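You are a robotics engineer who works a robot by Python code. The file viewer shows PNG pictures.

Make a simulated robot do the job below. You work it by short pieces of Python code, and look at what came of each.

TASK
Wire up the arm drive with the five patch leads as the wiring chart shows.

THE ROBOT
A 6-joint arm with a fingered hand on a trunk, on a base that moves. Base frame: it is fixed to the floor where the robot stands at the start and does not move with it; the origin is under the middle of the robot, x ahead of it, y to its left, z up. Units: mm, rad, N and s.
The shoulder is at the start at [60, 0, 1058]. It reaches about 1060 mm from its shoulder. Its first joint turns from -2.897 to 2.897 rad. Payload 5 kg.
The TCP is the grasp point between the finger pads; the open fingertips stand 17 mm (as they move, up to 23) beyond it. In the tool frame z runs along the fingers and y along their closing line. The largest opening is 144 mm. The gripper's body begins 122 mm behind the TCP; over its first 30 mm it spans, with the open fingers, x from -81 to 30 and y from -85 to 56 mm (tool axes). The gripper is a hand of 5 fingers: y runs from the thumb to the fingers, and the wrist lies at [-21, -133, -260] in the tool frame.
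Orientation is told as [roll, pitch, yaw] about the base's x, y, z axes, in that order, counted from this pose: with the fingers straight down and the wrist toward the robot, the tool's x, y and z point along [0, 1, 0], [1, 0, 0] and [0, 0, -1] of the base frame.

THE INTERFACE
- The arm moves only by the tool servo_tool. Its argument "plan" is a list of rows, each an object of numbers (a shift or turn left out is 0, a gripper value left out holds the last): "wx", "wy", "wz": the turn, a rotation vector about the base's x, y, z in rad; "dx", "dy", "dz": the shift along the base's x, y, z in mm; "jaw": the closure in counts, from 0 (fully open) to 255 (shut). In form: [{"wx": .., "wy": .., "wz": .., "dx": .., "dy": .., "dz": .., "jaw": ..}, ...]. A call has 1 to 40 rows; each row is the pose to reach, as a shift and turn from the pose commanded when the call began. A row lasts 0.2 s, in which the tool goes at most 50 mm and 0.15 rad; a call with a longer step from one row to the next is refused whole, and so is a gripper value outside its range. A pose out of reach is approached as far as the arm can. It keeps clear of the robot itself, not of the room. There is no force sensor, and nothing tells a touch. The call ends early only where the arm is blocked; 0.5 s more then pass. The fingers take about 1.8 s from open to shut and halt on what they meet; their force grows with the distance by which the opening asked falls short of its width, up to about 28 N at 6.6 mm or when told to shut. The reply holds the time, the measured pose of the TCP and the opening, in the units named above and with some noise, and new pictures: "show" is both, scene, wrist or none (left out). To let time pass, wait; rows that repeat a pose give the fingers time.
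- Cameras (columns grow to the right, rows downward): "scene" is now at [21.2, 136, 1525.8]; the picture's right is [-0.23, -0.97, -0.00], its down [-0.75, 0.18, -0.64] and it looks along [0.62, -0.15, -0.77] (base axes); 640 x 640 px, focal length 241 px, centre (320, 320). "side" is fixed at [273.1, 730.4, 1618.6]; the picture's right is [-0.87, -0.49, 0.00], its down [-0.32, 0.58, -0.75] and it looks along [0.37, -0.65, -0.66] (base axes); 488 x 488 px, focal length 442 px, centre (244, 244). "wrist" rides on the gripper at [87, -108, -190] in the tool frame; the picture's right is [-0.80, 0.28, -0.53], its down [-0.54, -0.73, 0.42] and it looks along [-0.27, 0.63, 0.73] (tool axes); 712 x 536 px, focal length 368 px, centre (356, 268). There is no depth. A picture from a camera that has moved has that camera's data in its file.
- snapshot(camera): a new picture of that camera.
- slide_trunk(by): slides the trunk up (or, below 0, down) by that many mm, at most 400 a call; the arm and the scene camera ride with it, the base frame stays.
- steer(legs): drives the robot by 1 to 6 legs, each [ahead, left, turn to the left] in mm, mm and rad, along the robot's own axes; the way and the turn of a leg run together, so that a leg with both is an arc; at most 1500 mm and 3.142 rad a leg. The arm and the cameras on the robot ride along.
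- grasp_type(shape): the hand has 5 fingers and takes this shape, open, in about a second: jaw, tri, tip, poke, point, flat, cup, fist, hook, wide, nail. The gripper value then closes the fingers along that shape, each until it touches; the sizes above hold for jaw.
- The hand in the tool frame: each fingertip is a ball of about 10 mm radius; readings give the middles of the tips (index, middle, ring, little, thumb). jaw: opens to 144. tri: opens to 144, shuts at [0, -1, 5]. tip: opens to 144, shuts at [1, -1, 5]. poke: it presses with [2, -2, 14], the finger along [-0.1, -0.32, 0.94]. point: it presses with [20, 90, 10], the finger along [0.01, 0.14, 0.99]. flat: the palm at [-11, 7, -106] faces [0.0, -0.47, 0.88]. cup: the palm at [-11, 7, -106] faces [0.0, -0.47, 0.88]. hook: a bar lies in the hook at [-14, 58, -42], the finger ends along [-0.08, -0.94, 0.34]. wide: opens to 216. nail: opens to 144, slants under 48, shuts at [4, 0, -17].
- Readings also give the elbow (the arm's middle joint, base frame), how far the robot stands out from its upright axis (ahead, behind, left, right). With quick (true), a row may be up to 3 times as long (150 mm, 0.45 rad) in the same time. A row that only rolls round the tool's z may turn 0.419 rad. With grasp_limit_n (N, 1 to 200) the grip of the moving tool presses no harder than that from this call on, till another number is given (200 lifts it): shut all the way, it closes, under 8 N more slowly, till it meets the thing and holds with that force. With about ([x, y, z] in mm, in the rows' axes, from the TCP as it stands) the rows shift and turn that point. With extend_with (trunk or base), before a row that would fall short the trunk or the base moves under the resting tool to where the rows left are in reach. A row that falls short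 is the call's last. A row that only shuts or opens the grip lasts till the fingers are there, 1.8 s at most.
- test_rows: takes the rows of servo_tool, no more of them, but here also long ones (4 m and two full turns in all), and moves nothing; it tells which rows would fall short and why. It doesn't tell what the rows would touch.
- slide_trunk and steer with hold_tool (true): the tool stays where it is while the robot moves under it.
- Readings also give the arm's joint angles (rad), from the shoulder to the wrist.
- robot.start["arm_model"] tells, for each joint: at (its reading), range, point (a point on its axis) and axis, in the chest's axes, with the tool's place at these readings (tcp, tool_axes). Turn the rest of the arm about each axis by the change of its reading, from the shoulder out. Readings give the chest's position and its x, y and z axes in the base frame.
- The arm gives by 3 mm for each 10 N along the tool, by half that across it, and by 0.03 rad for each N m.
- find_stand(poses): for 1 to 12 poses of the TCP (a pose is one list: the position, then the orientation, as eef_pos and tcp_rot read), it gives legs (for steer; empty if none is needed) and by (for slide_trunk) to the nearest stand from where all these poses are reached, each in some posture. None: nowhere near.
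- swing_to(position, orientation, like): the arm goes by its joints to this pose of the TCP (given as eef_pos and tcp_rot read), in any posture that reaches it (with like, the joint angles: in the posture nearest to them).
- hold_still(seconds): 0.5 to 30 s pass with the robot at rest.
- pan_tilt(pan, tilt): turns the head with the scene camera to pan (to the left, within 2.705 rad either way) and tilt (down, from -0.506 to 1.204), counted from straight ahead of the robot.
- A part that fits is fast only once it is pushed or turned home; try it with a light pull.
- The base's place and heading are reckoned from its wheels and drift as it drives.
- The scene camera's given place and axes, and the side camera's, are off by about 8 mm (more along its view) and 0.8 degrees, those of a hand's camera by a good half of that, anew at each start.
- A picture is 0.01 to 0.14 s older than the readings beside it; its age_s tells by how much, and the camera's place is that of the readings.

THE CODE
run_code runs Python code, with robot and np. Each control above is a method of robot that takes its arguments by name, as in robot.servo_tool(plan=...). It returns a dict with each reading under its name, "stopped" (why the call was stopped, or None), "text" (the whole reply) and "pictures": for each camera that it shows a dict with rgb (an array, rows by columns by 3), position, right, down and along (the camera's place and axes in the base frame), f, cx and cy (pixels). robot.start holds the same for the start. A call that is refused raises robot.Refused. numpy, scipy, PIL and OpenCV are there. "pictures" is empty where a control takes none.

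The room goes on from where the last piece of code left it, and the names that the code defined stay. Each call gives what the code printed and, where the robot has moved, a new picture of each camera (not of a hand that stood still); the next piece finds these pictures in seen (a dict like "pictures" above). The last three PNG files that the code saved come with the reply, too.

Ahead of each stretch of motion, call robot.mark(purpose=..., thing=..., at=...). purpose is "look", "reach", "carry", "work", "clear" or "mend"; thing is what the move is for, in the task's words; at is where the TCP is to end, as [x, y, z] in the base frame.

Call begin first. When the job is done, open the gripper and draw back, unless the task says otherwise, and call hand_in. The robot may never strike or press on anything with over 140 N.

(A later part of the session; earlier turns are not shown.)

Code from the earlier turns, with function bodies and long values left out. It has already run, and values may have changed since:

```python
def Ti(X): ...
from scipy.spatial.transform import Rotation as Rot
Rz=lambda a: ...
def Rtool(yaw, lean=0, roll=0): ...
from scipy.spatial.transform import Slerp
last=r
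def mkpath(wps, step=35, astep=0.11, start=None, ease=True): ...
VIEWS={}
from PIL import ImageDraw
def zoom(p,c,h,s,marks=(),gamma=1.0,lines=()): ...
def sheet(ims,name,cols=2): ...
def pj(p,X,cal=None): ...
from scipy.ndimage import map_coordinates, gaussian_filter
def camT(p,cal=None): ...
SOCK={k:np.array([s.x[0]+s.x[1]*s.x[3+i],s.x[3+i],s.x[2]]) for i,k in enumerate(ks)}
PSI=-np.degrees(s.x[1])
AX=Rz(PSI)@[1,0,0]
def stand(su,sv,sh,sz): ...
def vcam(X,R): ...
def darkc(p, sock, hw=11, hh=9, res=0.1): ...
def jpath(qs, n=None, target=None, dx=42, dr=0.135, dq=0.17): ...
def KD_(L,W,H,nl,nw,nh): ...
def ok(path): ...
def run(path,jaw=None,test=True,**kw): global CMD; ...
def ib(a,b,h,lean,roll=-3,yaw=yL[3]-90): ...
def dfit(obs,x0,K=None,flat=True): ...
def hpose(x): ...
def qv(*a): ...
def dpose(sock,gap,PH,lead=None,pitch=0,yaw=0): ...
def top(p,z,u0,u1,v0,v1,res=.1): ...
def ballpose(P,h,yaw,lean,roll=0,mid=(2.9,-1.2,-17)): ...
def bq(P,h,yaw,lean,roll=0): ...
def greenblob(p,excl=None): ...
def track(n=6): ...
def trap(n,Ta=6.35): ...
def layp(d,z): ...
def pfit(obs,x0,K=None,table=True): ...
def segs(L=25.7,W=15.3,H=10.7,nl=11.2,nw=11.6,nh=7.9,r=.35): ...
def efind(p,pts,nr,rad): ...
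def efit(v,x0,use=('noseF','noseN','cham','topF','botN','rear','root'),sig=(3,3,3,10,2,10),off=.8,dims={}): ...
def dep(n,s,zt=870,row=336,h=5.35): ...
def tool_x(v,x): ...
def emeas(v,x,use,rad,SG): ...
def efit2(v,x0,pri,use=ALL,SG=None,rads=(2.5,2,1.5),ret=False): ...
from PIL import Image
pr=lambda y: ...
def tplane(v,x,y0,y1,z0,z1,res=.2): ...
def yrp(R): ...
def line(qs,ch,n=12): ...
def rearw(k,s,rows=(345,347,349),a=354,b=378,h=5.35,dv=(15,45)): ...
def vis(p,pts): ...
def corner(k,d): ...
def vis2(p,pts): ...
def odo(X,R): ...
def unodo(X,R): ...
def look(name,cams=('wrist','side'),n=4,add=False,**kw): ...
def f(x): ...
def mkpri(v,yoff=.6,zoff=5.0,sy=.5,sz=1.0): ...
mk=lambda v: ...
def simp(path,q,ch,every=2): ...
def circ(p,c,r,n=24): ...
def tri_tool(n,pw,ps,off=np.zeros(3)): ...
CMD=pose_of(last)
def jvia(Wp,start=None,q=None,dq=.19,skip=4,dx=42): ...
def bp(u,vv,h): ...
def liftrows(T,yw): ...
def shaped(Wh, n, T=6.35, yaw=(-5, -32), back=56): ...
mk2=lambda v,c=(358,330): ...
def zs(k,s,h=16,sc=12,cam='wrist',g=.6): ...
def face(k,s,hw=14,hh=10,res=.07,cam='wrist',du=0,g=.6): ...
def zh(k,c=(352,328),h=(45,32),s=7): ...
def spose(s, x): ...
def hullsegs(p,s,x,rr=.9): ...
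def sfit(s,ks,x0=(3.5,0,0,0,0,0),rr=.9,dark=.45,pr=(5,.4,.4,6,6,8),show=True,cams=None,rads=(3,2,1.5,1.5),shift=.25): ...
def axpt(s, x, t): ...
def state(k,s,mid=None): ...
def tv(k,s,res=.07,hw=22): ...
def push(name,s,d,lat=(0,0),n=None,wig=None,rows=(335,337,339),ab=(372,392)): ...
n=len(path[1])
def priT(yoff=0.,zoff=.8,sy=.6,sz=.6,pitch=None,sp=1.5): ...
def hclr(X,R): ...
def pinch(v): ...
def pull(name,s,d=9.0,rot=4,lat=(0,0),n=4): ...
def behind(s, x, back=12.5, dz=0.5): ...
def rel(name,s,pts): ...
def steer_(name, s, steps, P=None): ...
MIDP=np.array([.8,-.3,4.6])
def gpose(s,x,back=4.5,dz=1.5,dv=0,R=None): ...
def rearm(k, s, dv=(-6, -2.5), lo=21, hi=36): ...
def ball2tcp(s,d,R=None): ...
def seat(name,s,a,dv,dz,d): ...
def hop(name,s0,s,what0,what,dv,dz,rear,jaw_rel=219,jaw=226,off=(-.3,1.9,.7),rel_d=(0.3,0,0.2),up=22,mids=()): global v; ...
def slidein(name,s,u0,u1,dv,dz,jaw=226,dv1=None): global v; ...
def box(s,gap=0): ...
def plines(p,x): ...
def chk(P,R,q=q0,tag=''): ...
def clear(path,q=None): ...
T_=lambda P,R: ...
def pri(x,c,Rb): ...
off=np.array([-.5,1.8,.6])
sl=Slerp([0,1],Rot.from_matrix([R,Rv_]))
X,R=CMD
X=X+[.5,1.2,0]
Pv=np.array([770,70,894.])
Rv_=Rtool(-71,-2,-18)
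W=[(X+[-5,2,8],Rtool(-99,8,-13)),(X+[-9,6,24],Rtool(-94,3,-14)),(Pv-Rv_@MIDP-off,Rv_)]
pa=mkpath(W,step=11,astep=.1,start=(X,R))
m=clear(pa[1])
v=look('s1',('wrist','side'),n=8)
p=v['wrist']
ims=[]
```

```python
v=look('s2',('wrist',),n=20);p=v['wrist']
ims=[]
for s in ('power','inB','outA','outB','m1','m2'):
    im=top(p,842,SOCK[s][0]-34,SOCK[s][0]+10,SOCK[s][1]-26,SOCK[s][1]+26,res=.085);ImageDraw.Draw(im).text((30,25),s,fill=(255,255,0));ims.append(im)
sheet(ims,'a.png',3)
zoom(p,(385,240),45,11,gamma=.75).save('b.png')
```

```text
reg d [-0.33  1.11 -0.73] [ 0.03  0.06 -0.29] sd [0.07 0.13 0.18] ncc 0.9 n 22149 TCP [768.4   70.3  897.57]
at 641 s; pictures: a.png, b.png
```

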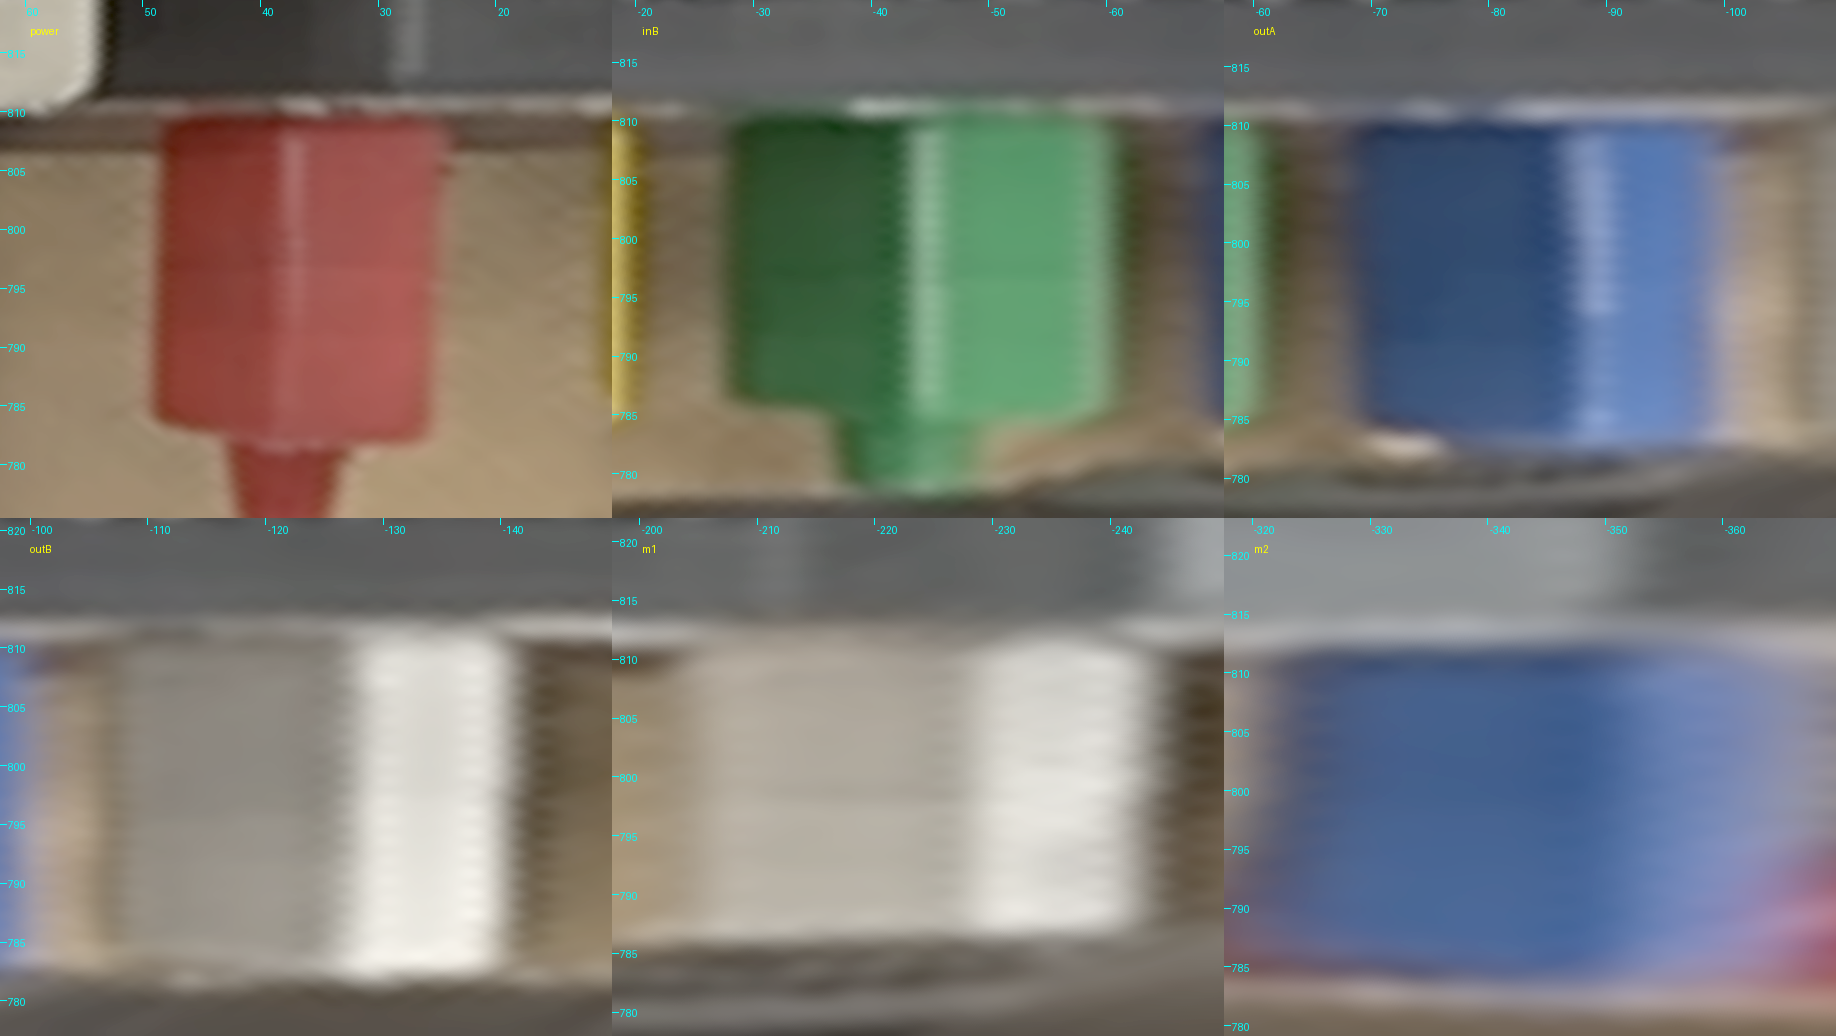

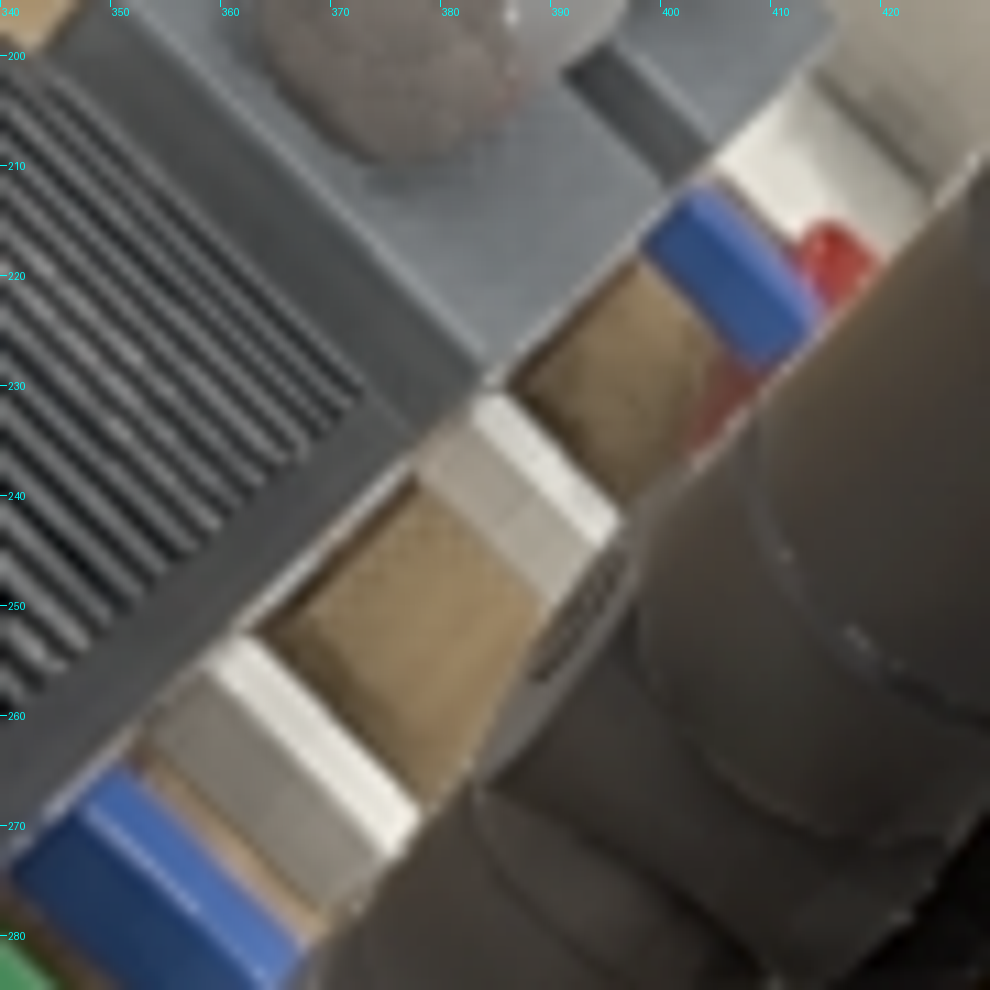

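```python
Rf=Rtool(-78,0,-14)
W=[(np.array([772,110,945.]),Rtool(-74,-1,-16)),(np.array([765,200,1000.]),Rf)]
pa=mkpath(W,step=28,start=CMD);m=clear(pa[1]);print(m.T);assert m[:,0].min()>=62 and m[:,2].min()>18
n=len(pa[1]);robot.mark(purpose='clear',thing='the wired arm drive',at=list(map(float,Ti(pa[1][-1][0]))))
run(pa,jaw=[224,215]+[int(x) for x in np.linspace(185,0,n-2)],grasp_limit_n=200)
v=look('s3',('wrist','side','scene'),n=8);p=v['wrist'];print(camT(p)[0].round(0),last['fingertips'])
sheet([zoom(p,pj(p,SOCK['psu']-AX*11),45,7,gamma=.75),zoom(v['side'],(170,300),(90,90),3.5,gamma=.85),zoom(v['scene'],(370,390),(80,60),4)],'a.png',3)
```

```text
clear [148  92   8 634] 7
[[148 165 188 214 239 257 271]
 [ 92  93  97 107 122 138 152]
 [ 13   8  12  20  17  29  42]
 [634 649 650 650 650 650 650]]
Traceback (most recent call last):
  File "code467", line 3, in <module>
    pa=mkpath(W,step=28,start=CMD);m=clear(pa[1]);print(m.T);assert m[:,0].min()>=62 and m[:,2].min()>18
                                                                    ^^^^^^^^^^^^^^^^^^^^^^^^^^^^^^^^^^^^
AssertionError
at 641 s; pictures: none, as the robot has not moved
```

```python
Rf=Rtool(-82,-2,-14)
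W=[(np.array([786,125,935.]),Rtool(-78,-3,-17)),(np.array([790,205,1000.]),Rf)]
pa=mkpath(W,step=28,start=CMD);m=clear(pa[1]);print(m.T);assert m[:,0].min()>=62 and m[:,2].min()>18
n=len(pa[1]);robot.mark(purpose='clear',thing='the wired arm drive',at=list(map(float,Ti(pa[1][-1][0]))))
run(pa,jaw=[224,215]+[int(x) for x in np.linspace(185,0,n-2)],grasp_limit_n=200)
v=look('s3',('wrist','side','scene'),n=8);p=v['wrist'];print(camT(p)[0].round(0),last['fingertips'])
sheet([zoom(p,pj(p,SOCK['psu']-AX*11),45,7,gamma=.75),zoom(v['side'],(170,300),(90,90),3.5,gamma=.85),zoom(v['scene'],(370,390),(80,60),4)],'a.png',3)
```

```text
clear [149 101  21 637] 8
[[149 166 187 209 230 247 261 271]
 [101 111 122 132 142 153 163 172]
 [ 21  25  29  34  40  48  55  61]
 [637 650 650 650 650 650 650 650]]
test: every row is in reach
t 642.9 stop None X [ 791.   205.8 1000.6] rpy [ -2.3 -14.2 -81.4] w 80.0 tips [-0.2, 51.9, 5.2] [-0.4, -52.0, 5.8] q [-0.855, 0.656, 0.0, 1.548, -1.264, 1.993, 1.805] chestz 1177.3
   err [1.  0.8 0.6] [-0.19  0.2   0.03]
reg d [0.18 0.97 0.18] [0.   0.01 0.04] sd [0.15 0.18 0.15] ncc 0.85 n 26107 TCP [ 791.18  206.8  1000.89]
[ 865.  377. 1162.] [[-0.2, 51.9, 5.2], [-13.0, -4.8, -66.9], [-36.4, -10.2, -79.3], [-51.9, -11.6, -86.6], [-0.4, -52.0, 5.8]]
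at 651 s; pictures: scene, wrist, side, a.png
```

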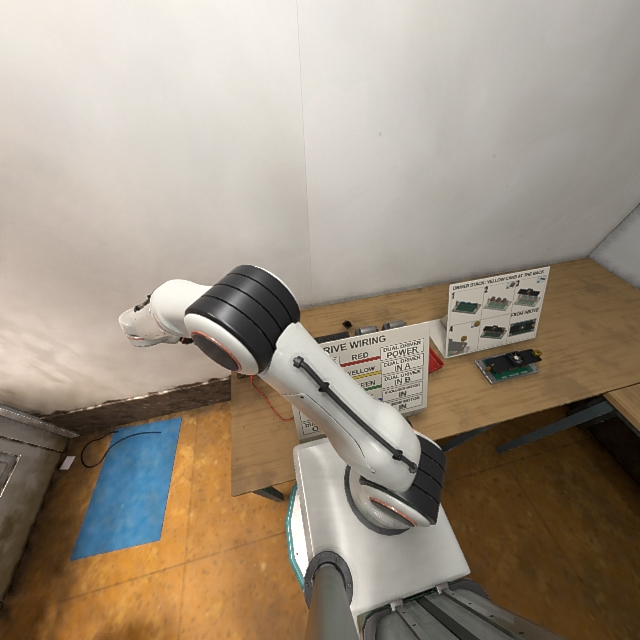

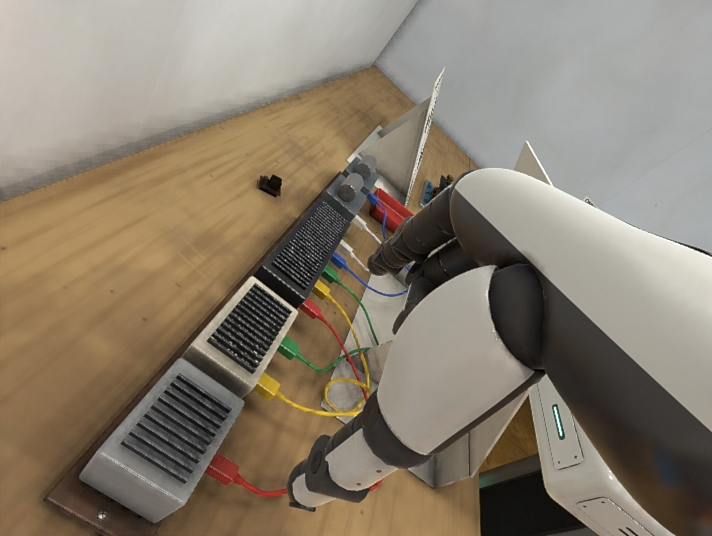

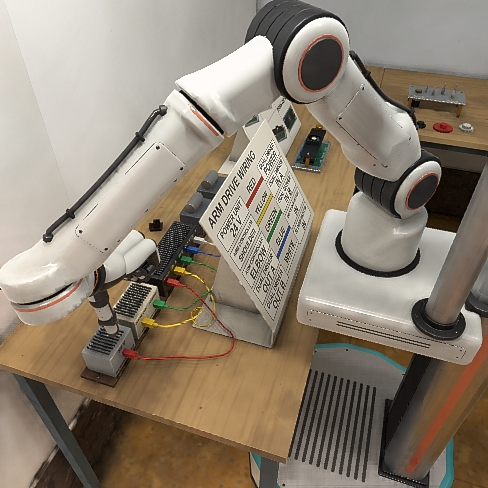

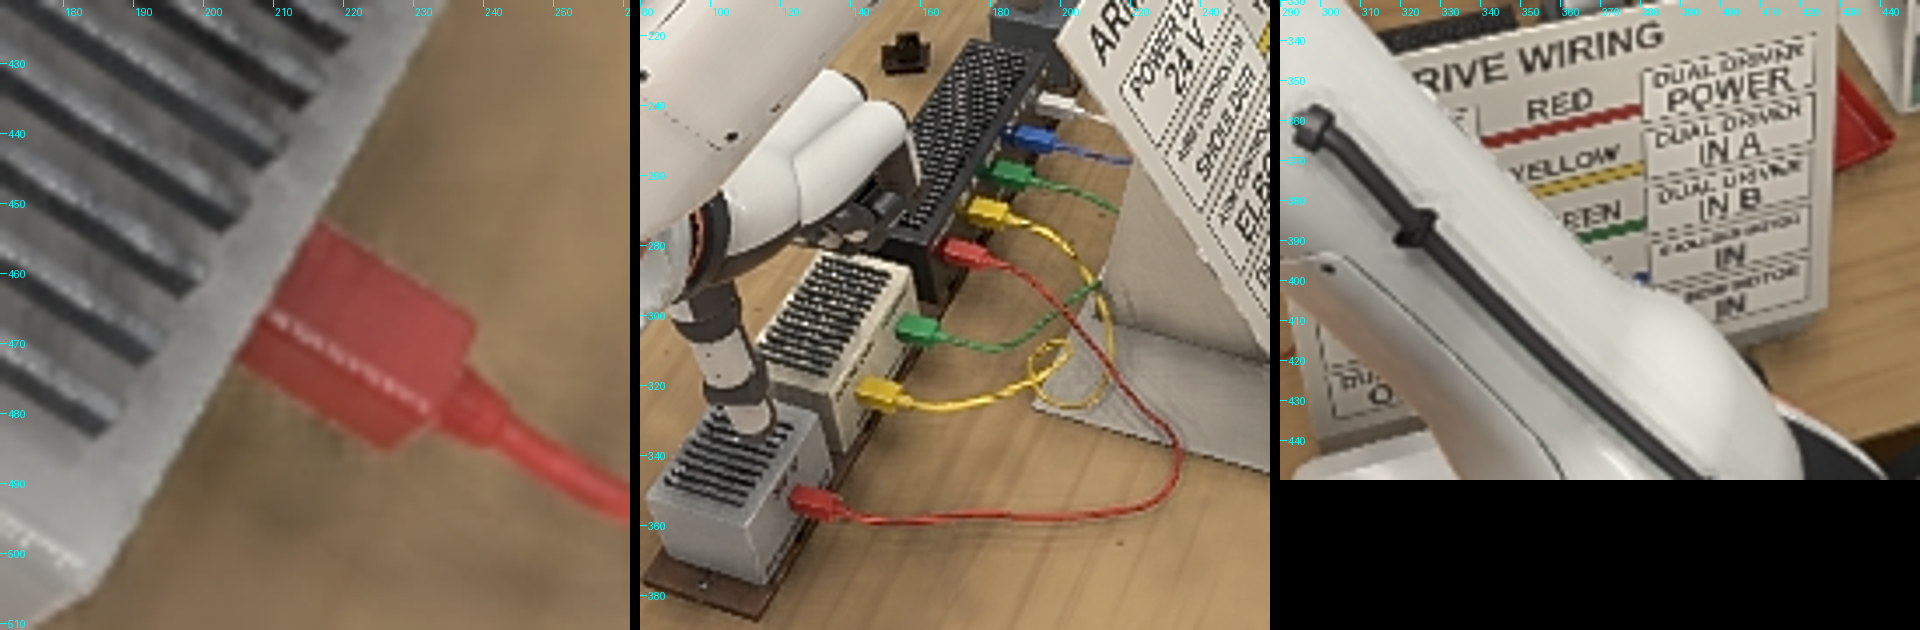

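```python
rearm('s3','psu',(-5.3,-3.5));rearm('s3','power',(-5.3,-3.5));rearm('s3','shoulder',(-7,-5));rearm('s3','elbow',(-7,-5))
def faceim(p,s,hw=46,res=.16):
    S=SOCK[s];ev=Rz(PSI)[:,1];a=np.arange(hw,-hw,-res);z=np.arange(32,-34,-res);P=S+a[None,:,None]*ev+z[:,None,None]*np.array([0,0,1.])
    q=pj(p,P.reshape(-1,3))-.5
    im=np.stack([map_coordinates(p['rgb'][...,c].astype(float),[q[:,1],q[:,0]],order=3).reshape(len(z),len(a)) for c in range(3)],-1)
    return Image.fromarray((255*(np.clip(im,0,255)/255)**.7).astype(np.uint8))
ims=[]
for s in ('m1','m2'):
    c=[]
    for k,vv in VIEWS.items():
        for cam in ('wrist',):
            if cam not in vv: continue
            try:
                p=vv[cam];C,M=camT(p);d=SOCK[s]-C;q=pj(p,SOCK[s])
            except Exception: continue
            if d@M[:,2]>0 and 20<q[0]<p['rgb'].shape[1]-20 and 20<q[1]<p['rgb'].shape[0]-20 and d[0]>20: c.append((d[0]/np.linalg.norm(d)**2,k))
    c.sort(reverse=True);print(s,[(round(a*1000,2),k) for a,k in c[:8]])
    for a,k in c[:3]:
        im=faceim(VIEWS[k]['wrist'],s);ImageDraw.Draw(im).text((5,5),s+' '+k,fill=(255,255,0));ims.append(im)
sheet(ims,'a.png',3)
```

```text
s3 psu rear 26.88 +- 0.06
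s3 power rear 26.38 +- 0.22
s3 shoulder rear 26.29 +- 0.14
s3 elbow rear 25.08 +- 0.06
m1 [(np.float64(1.89), 'k2'), (np.float64(1.12), 'L2'), (np.float64(1.12), 'D1'), (np.float64(1.0), 'P0'), (np.float64(0.83), 'P1'), (np.float64(0.79), 'k5'), (np.float64(0.62), 'j1'), (np.float64(0.57), 'P2')]
m2 [(np.float64(2.06), 'k4'), (np.float64(2.05), 'k3'), (np.float64(1.96), 'k2'), (np.float64(1.65), 'L2'), (np.float64(1.65), 'D1'), (np.float64(1.01), 'P0'), (np.float64(0.84), 'P1'), (np.float64(0.78), 'k5')]
at 651 s; pictures: a.png
```

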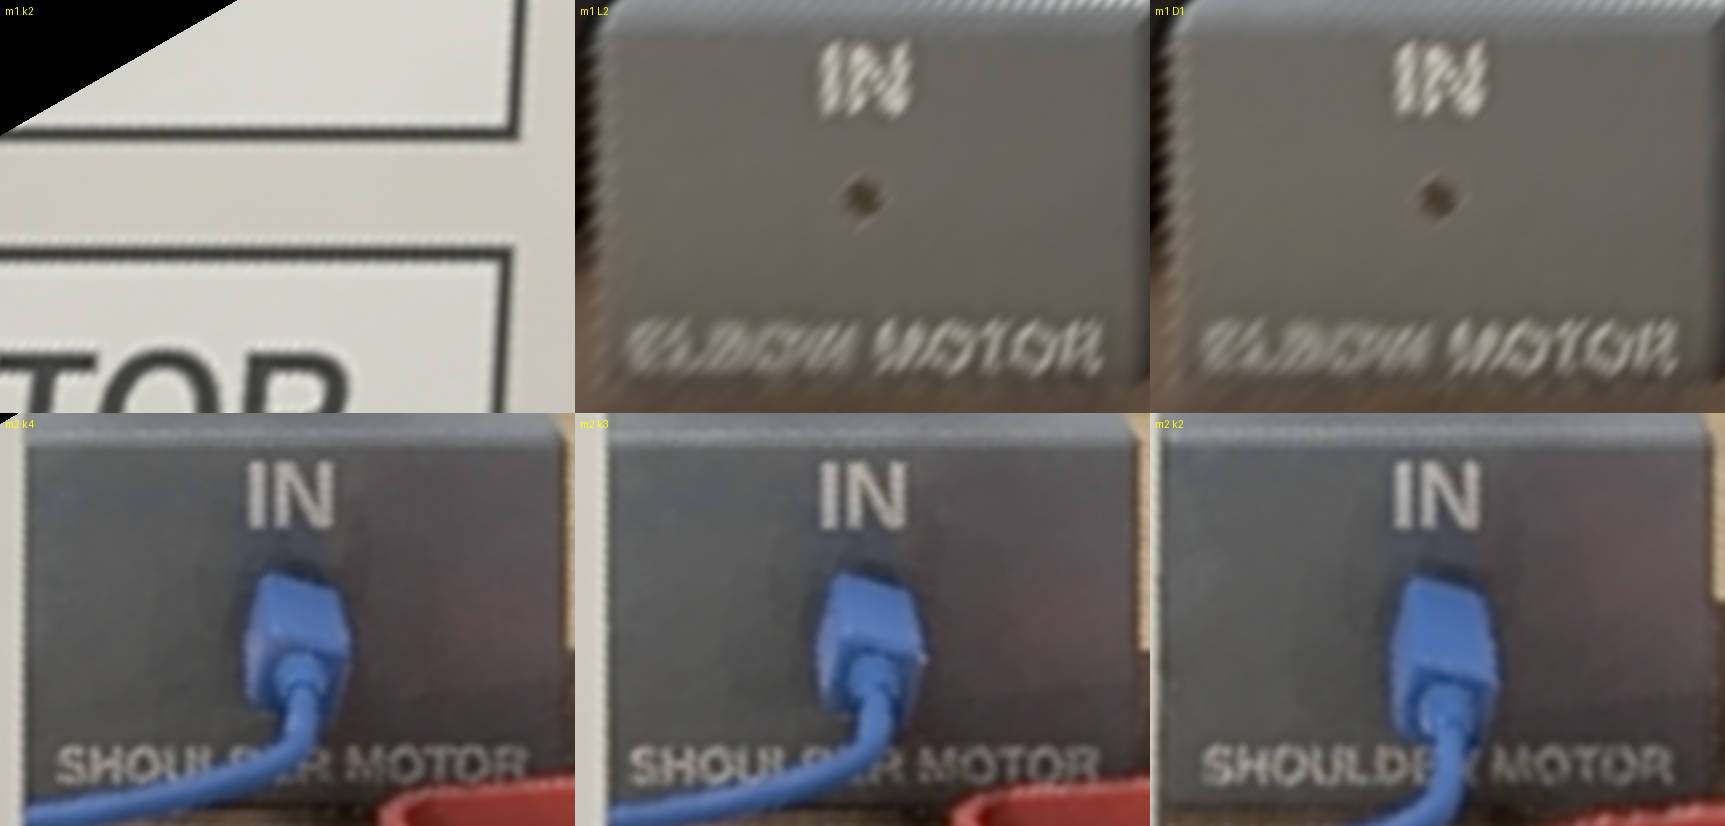

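```python
for k in ('s2','r1','r2','s3'):
    for s in ('shoulder','elbow'): rearm(k,s,(-6.5,-4.5))
sheet([tv(k,s,res=.1) for k in ('s2','s3') for s in ('shoulder','elbow')]+[top(VIEWS['r2']['wrist'],847.6,SOCK[s][0]-52,SOCK[s][0]+3,SOCK[s][1]-22,SOCK[s][1]+22,res=.1) for s in ('shoulder','elbow')],'a.png',4)
p=VIEWS['r2']['wrist'];zoom(p,pj(p,SOCK['shoulder']-AX*8),70,6.5,gamma=.8).save('b.png')
```

```text
s2 shoulder rear 25.98 +- 0.08
s2 elbow rear 25.47 +- 0.04
r1 shoulder rear 25.66 +- 0.1
r1 elbow rear 25.41 +- 0.1
r2 shoulder rear 25.45 +- 0.08
r2 elbow rear 25.47 +- 0.12
s3 shoulder rear 26.31 +- 0.13
s3 elbow rear 25.09 +- 0.07
at 651 s; pictures: a.png, b.png
```

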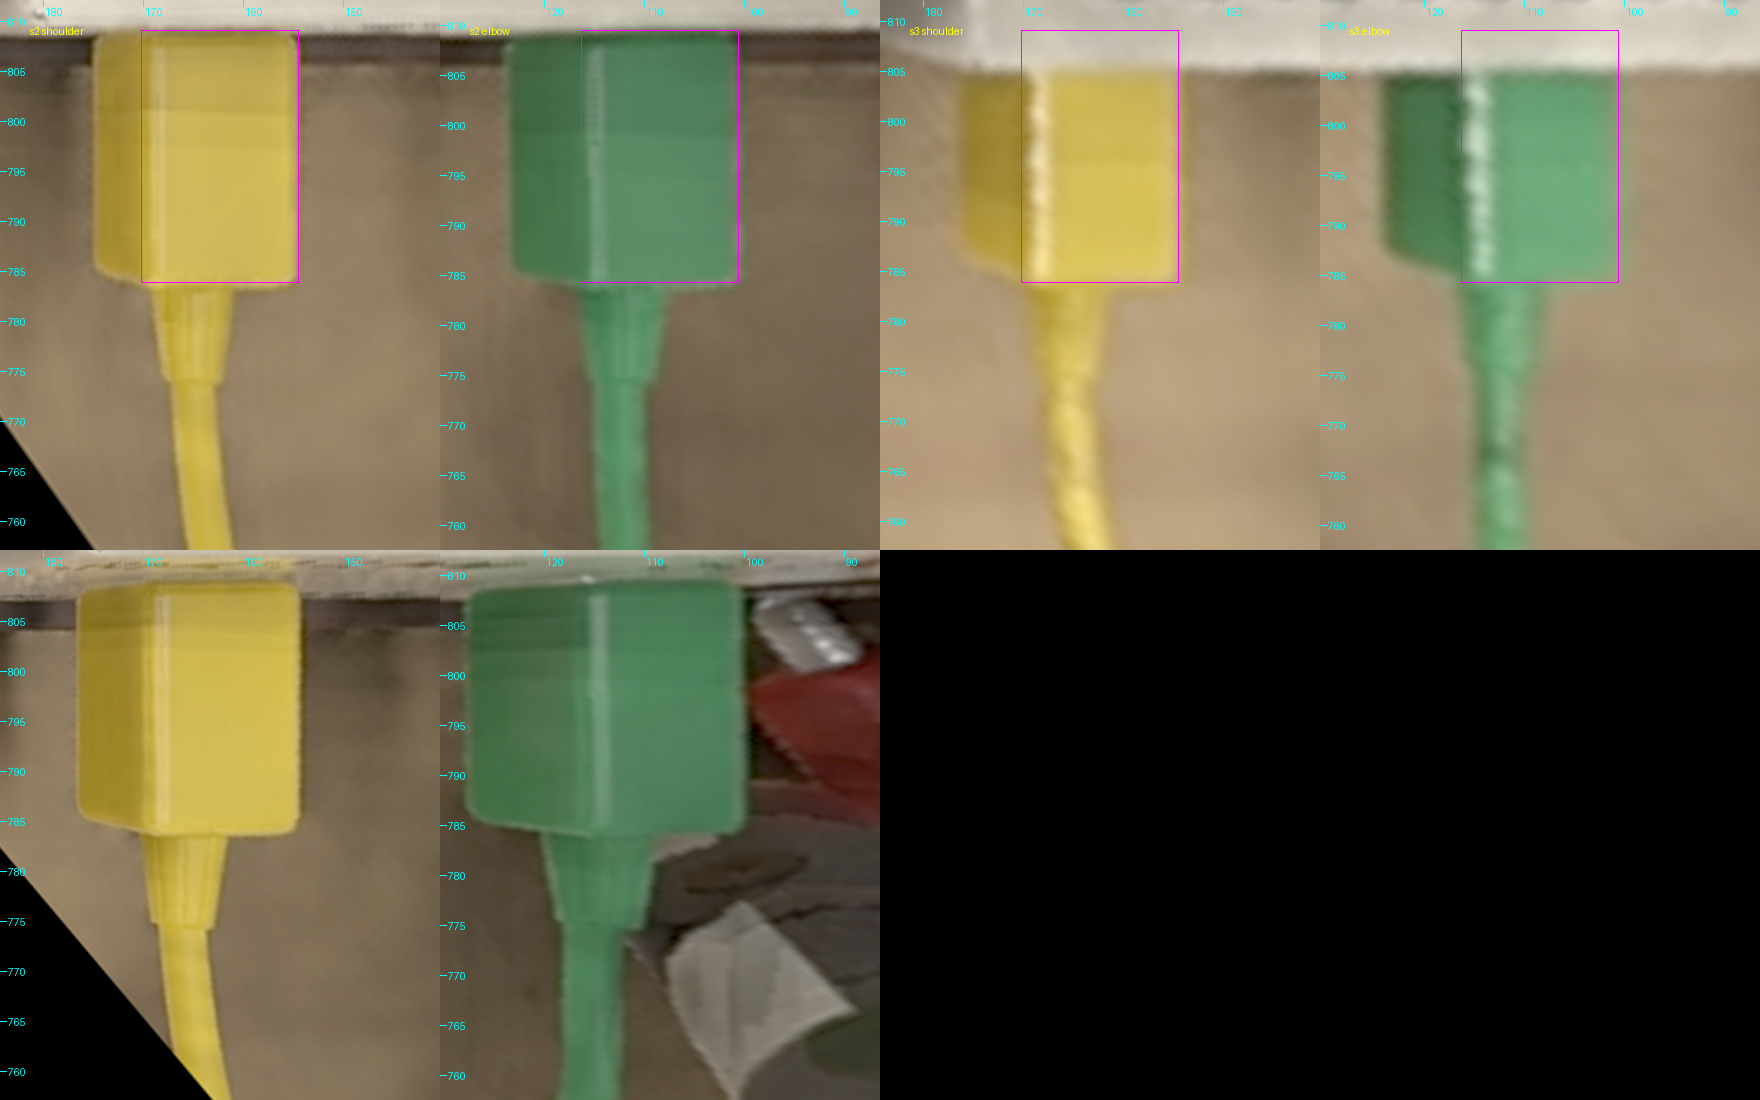

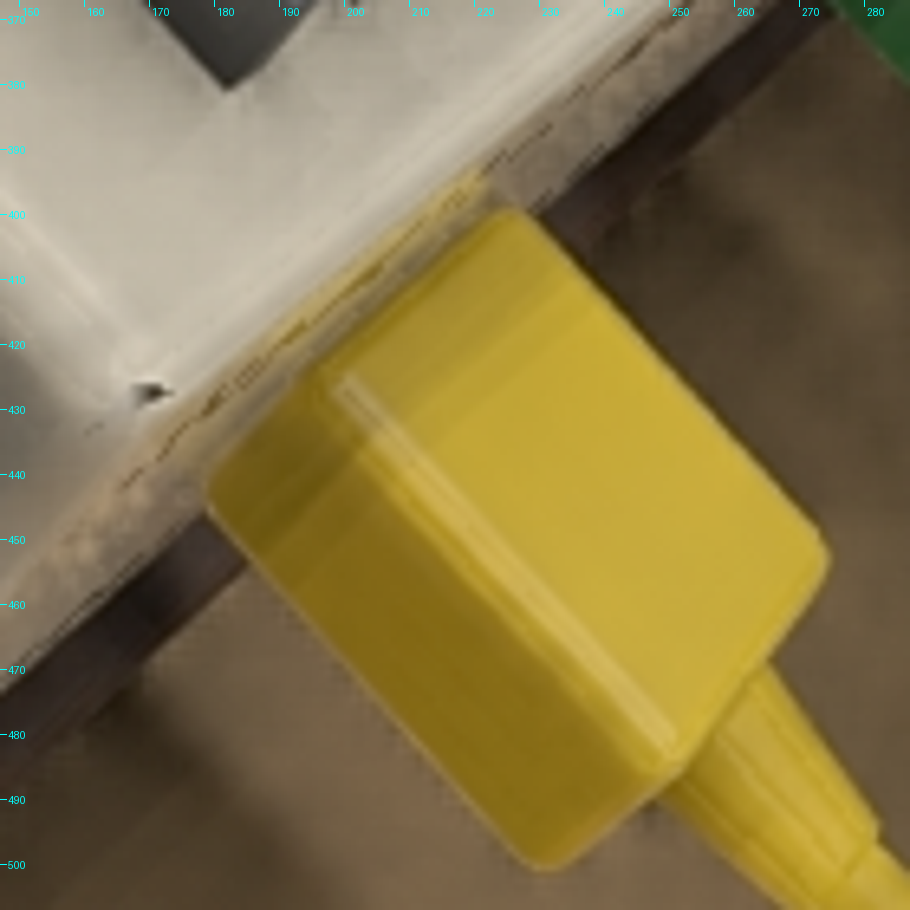

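Request:
hand_in()

```text
Handed in.
```

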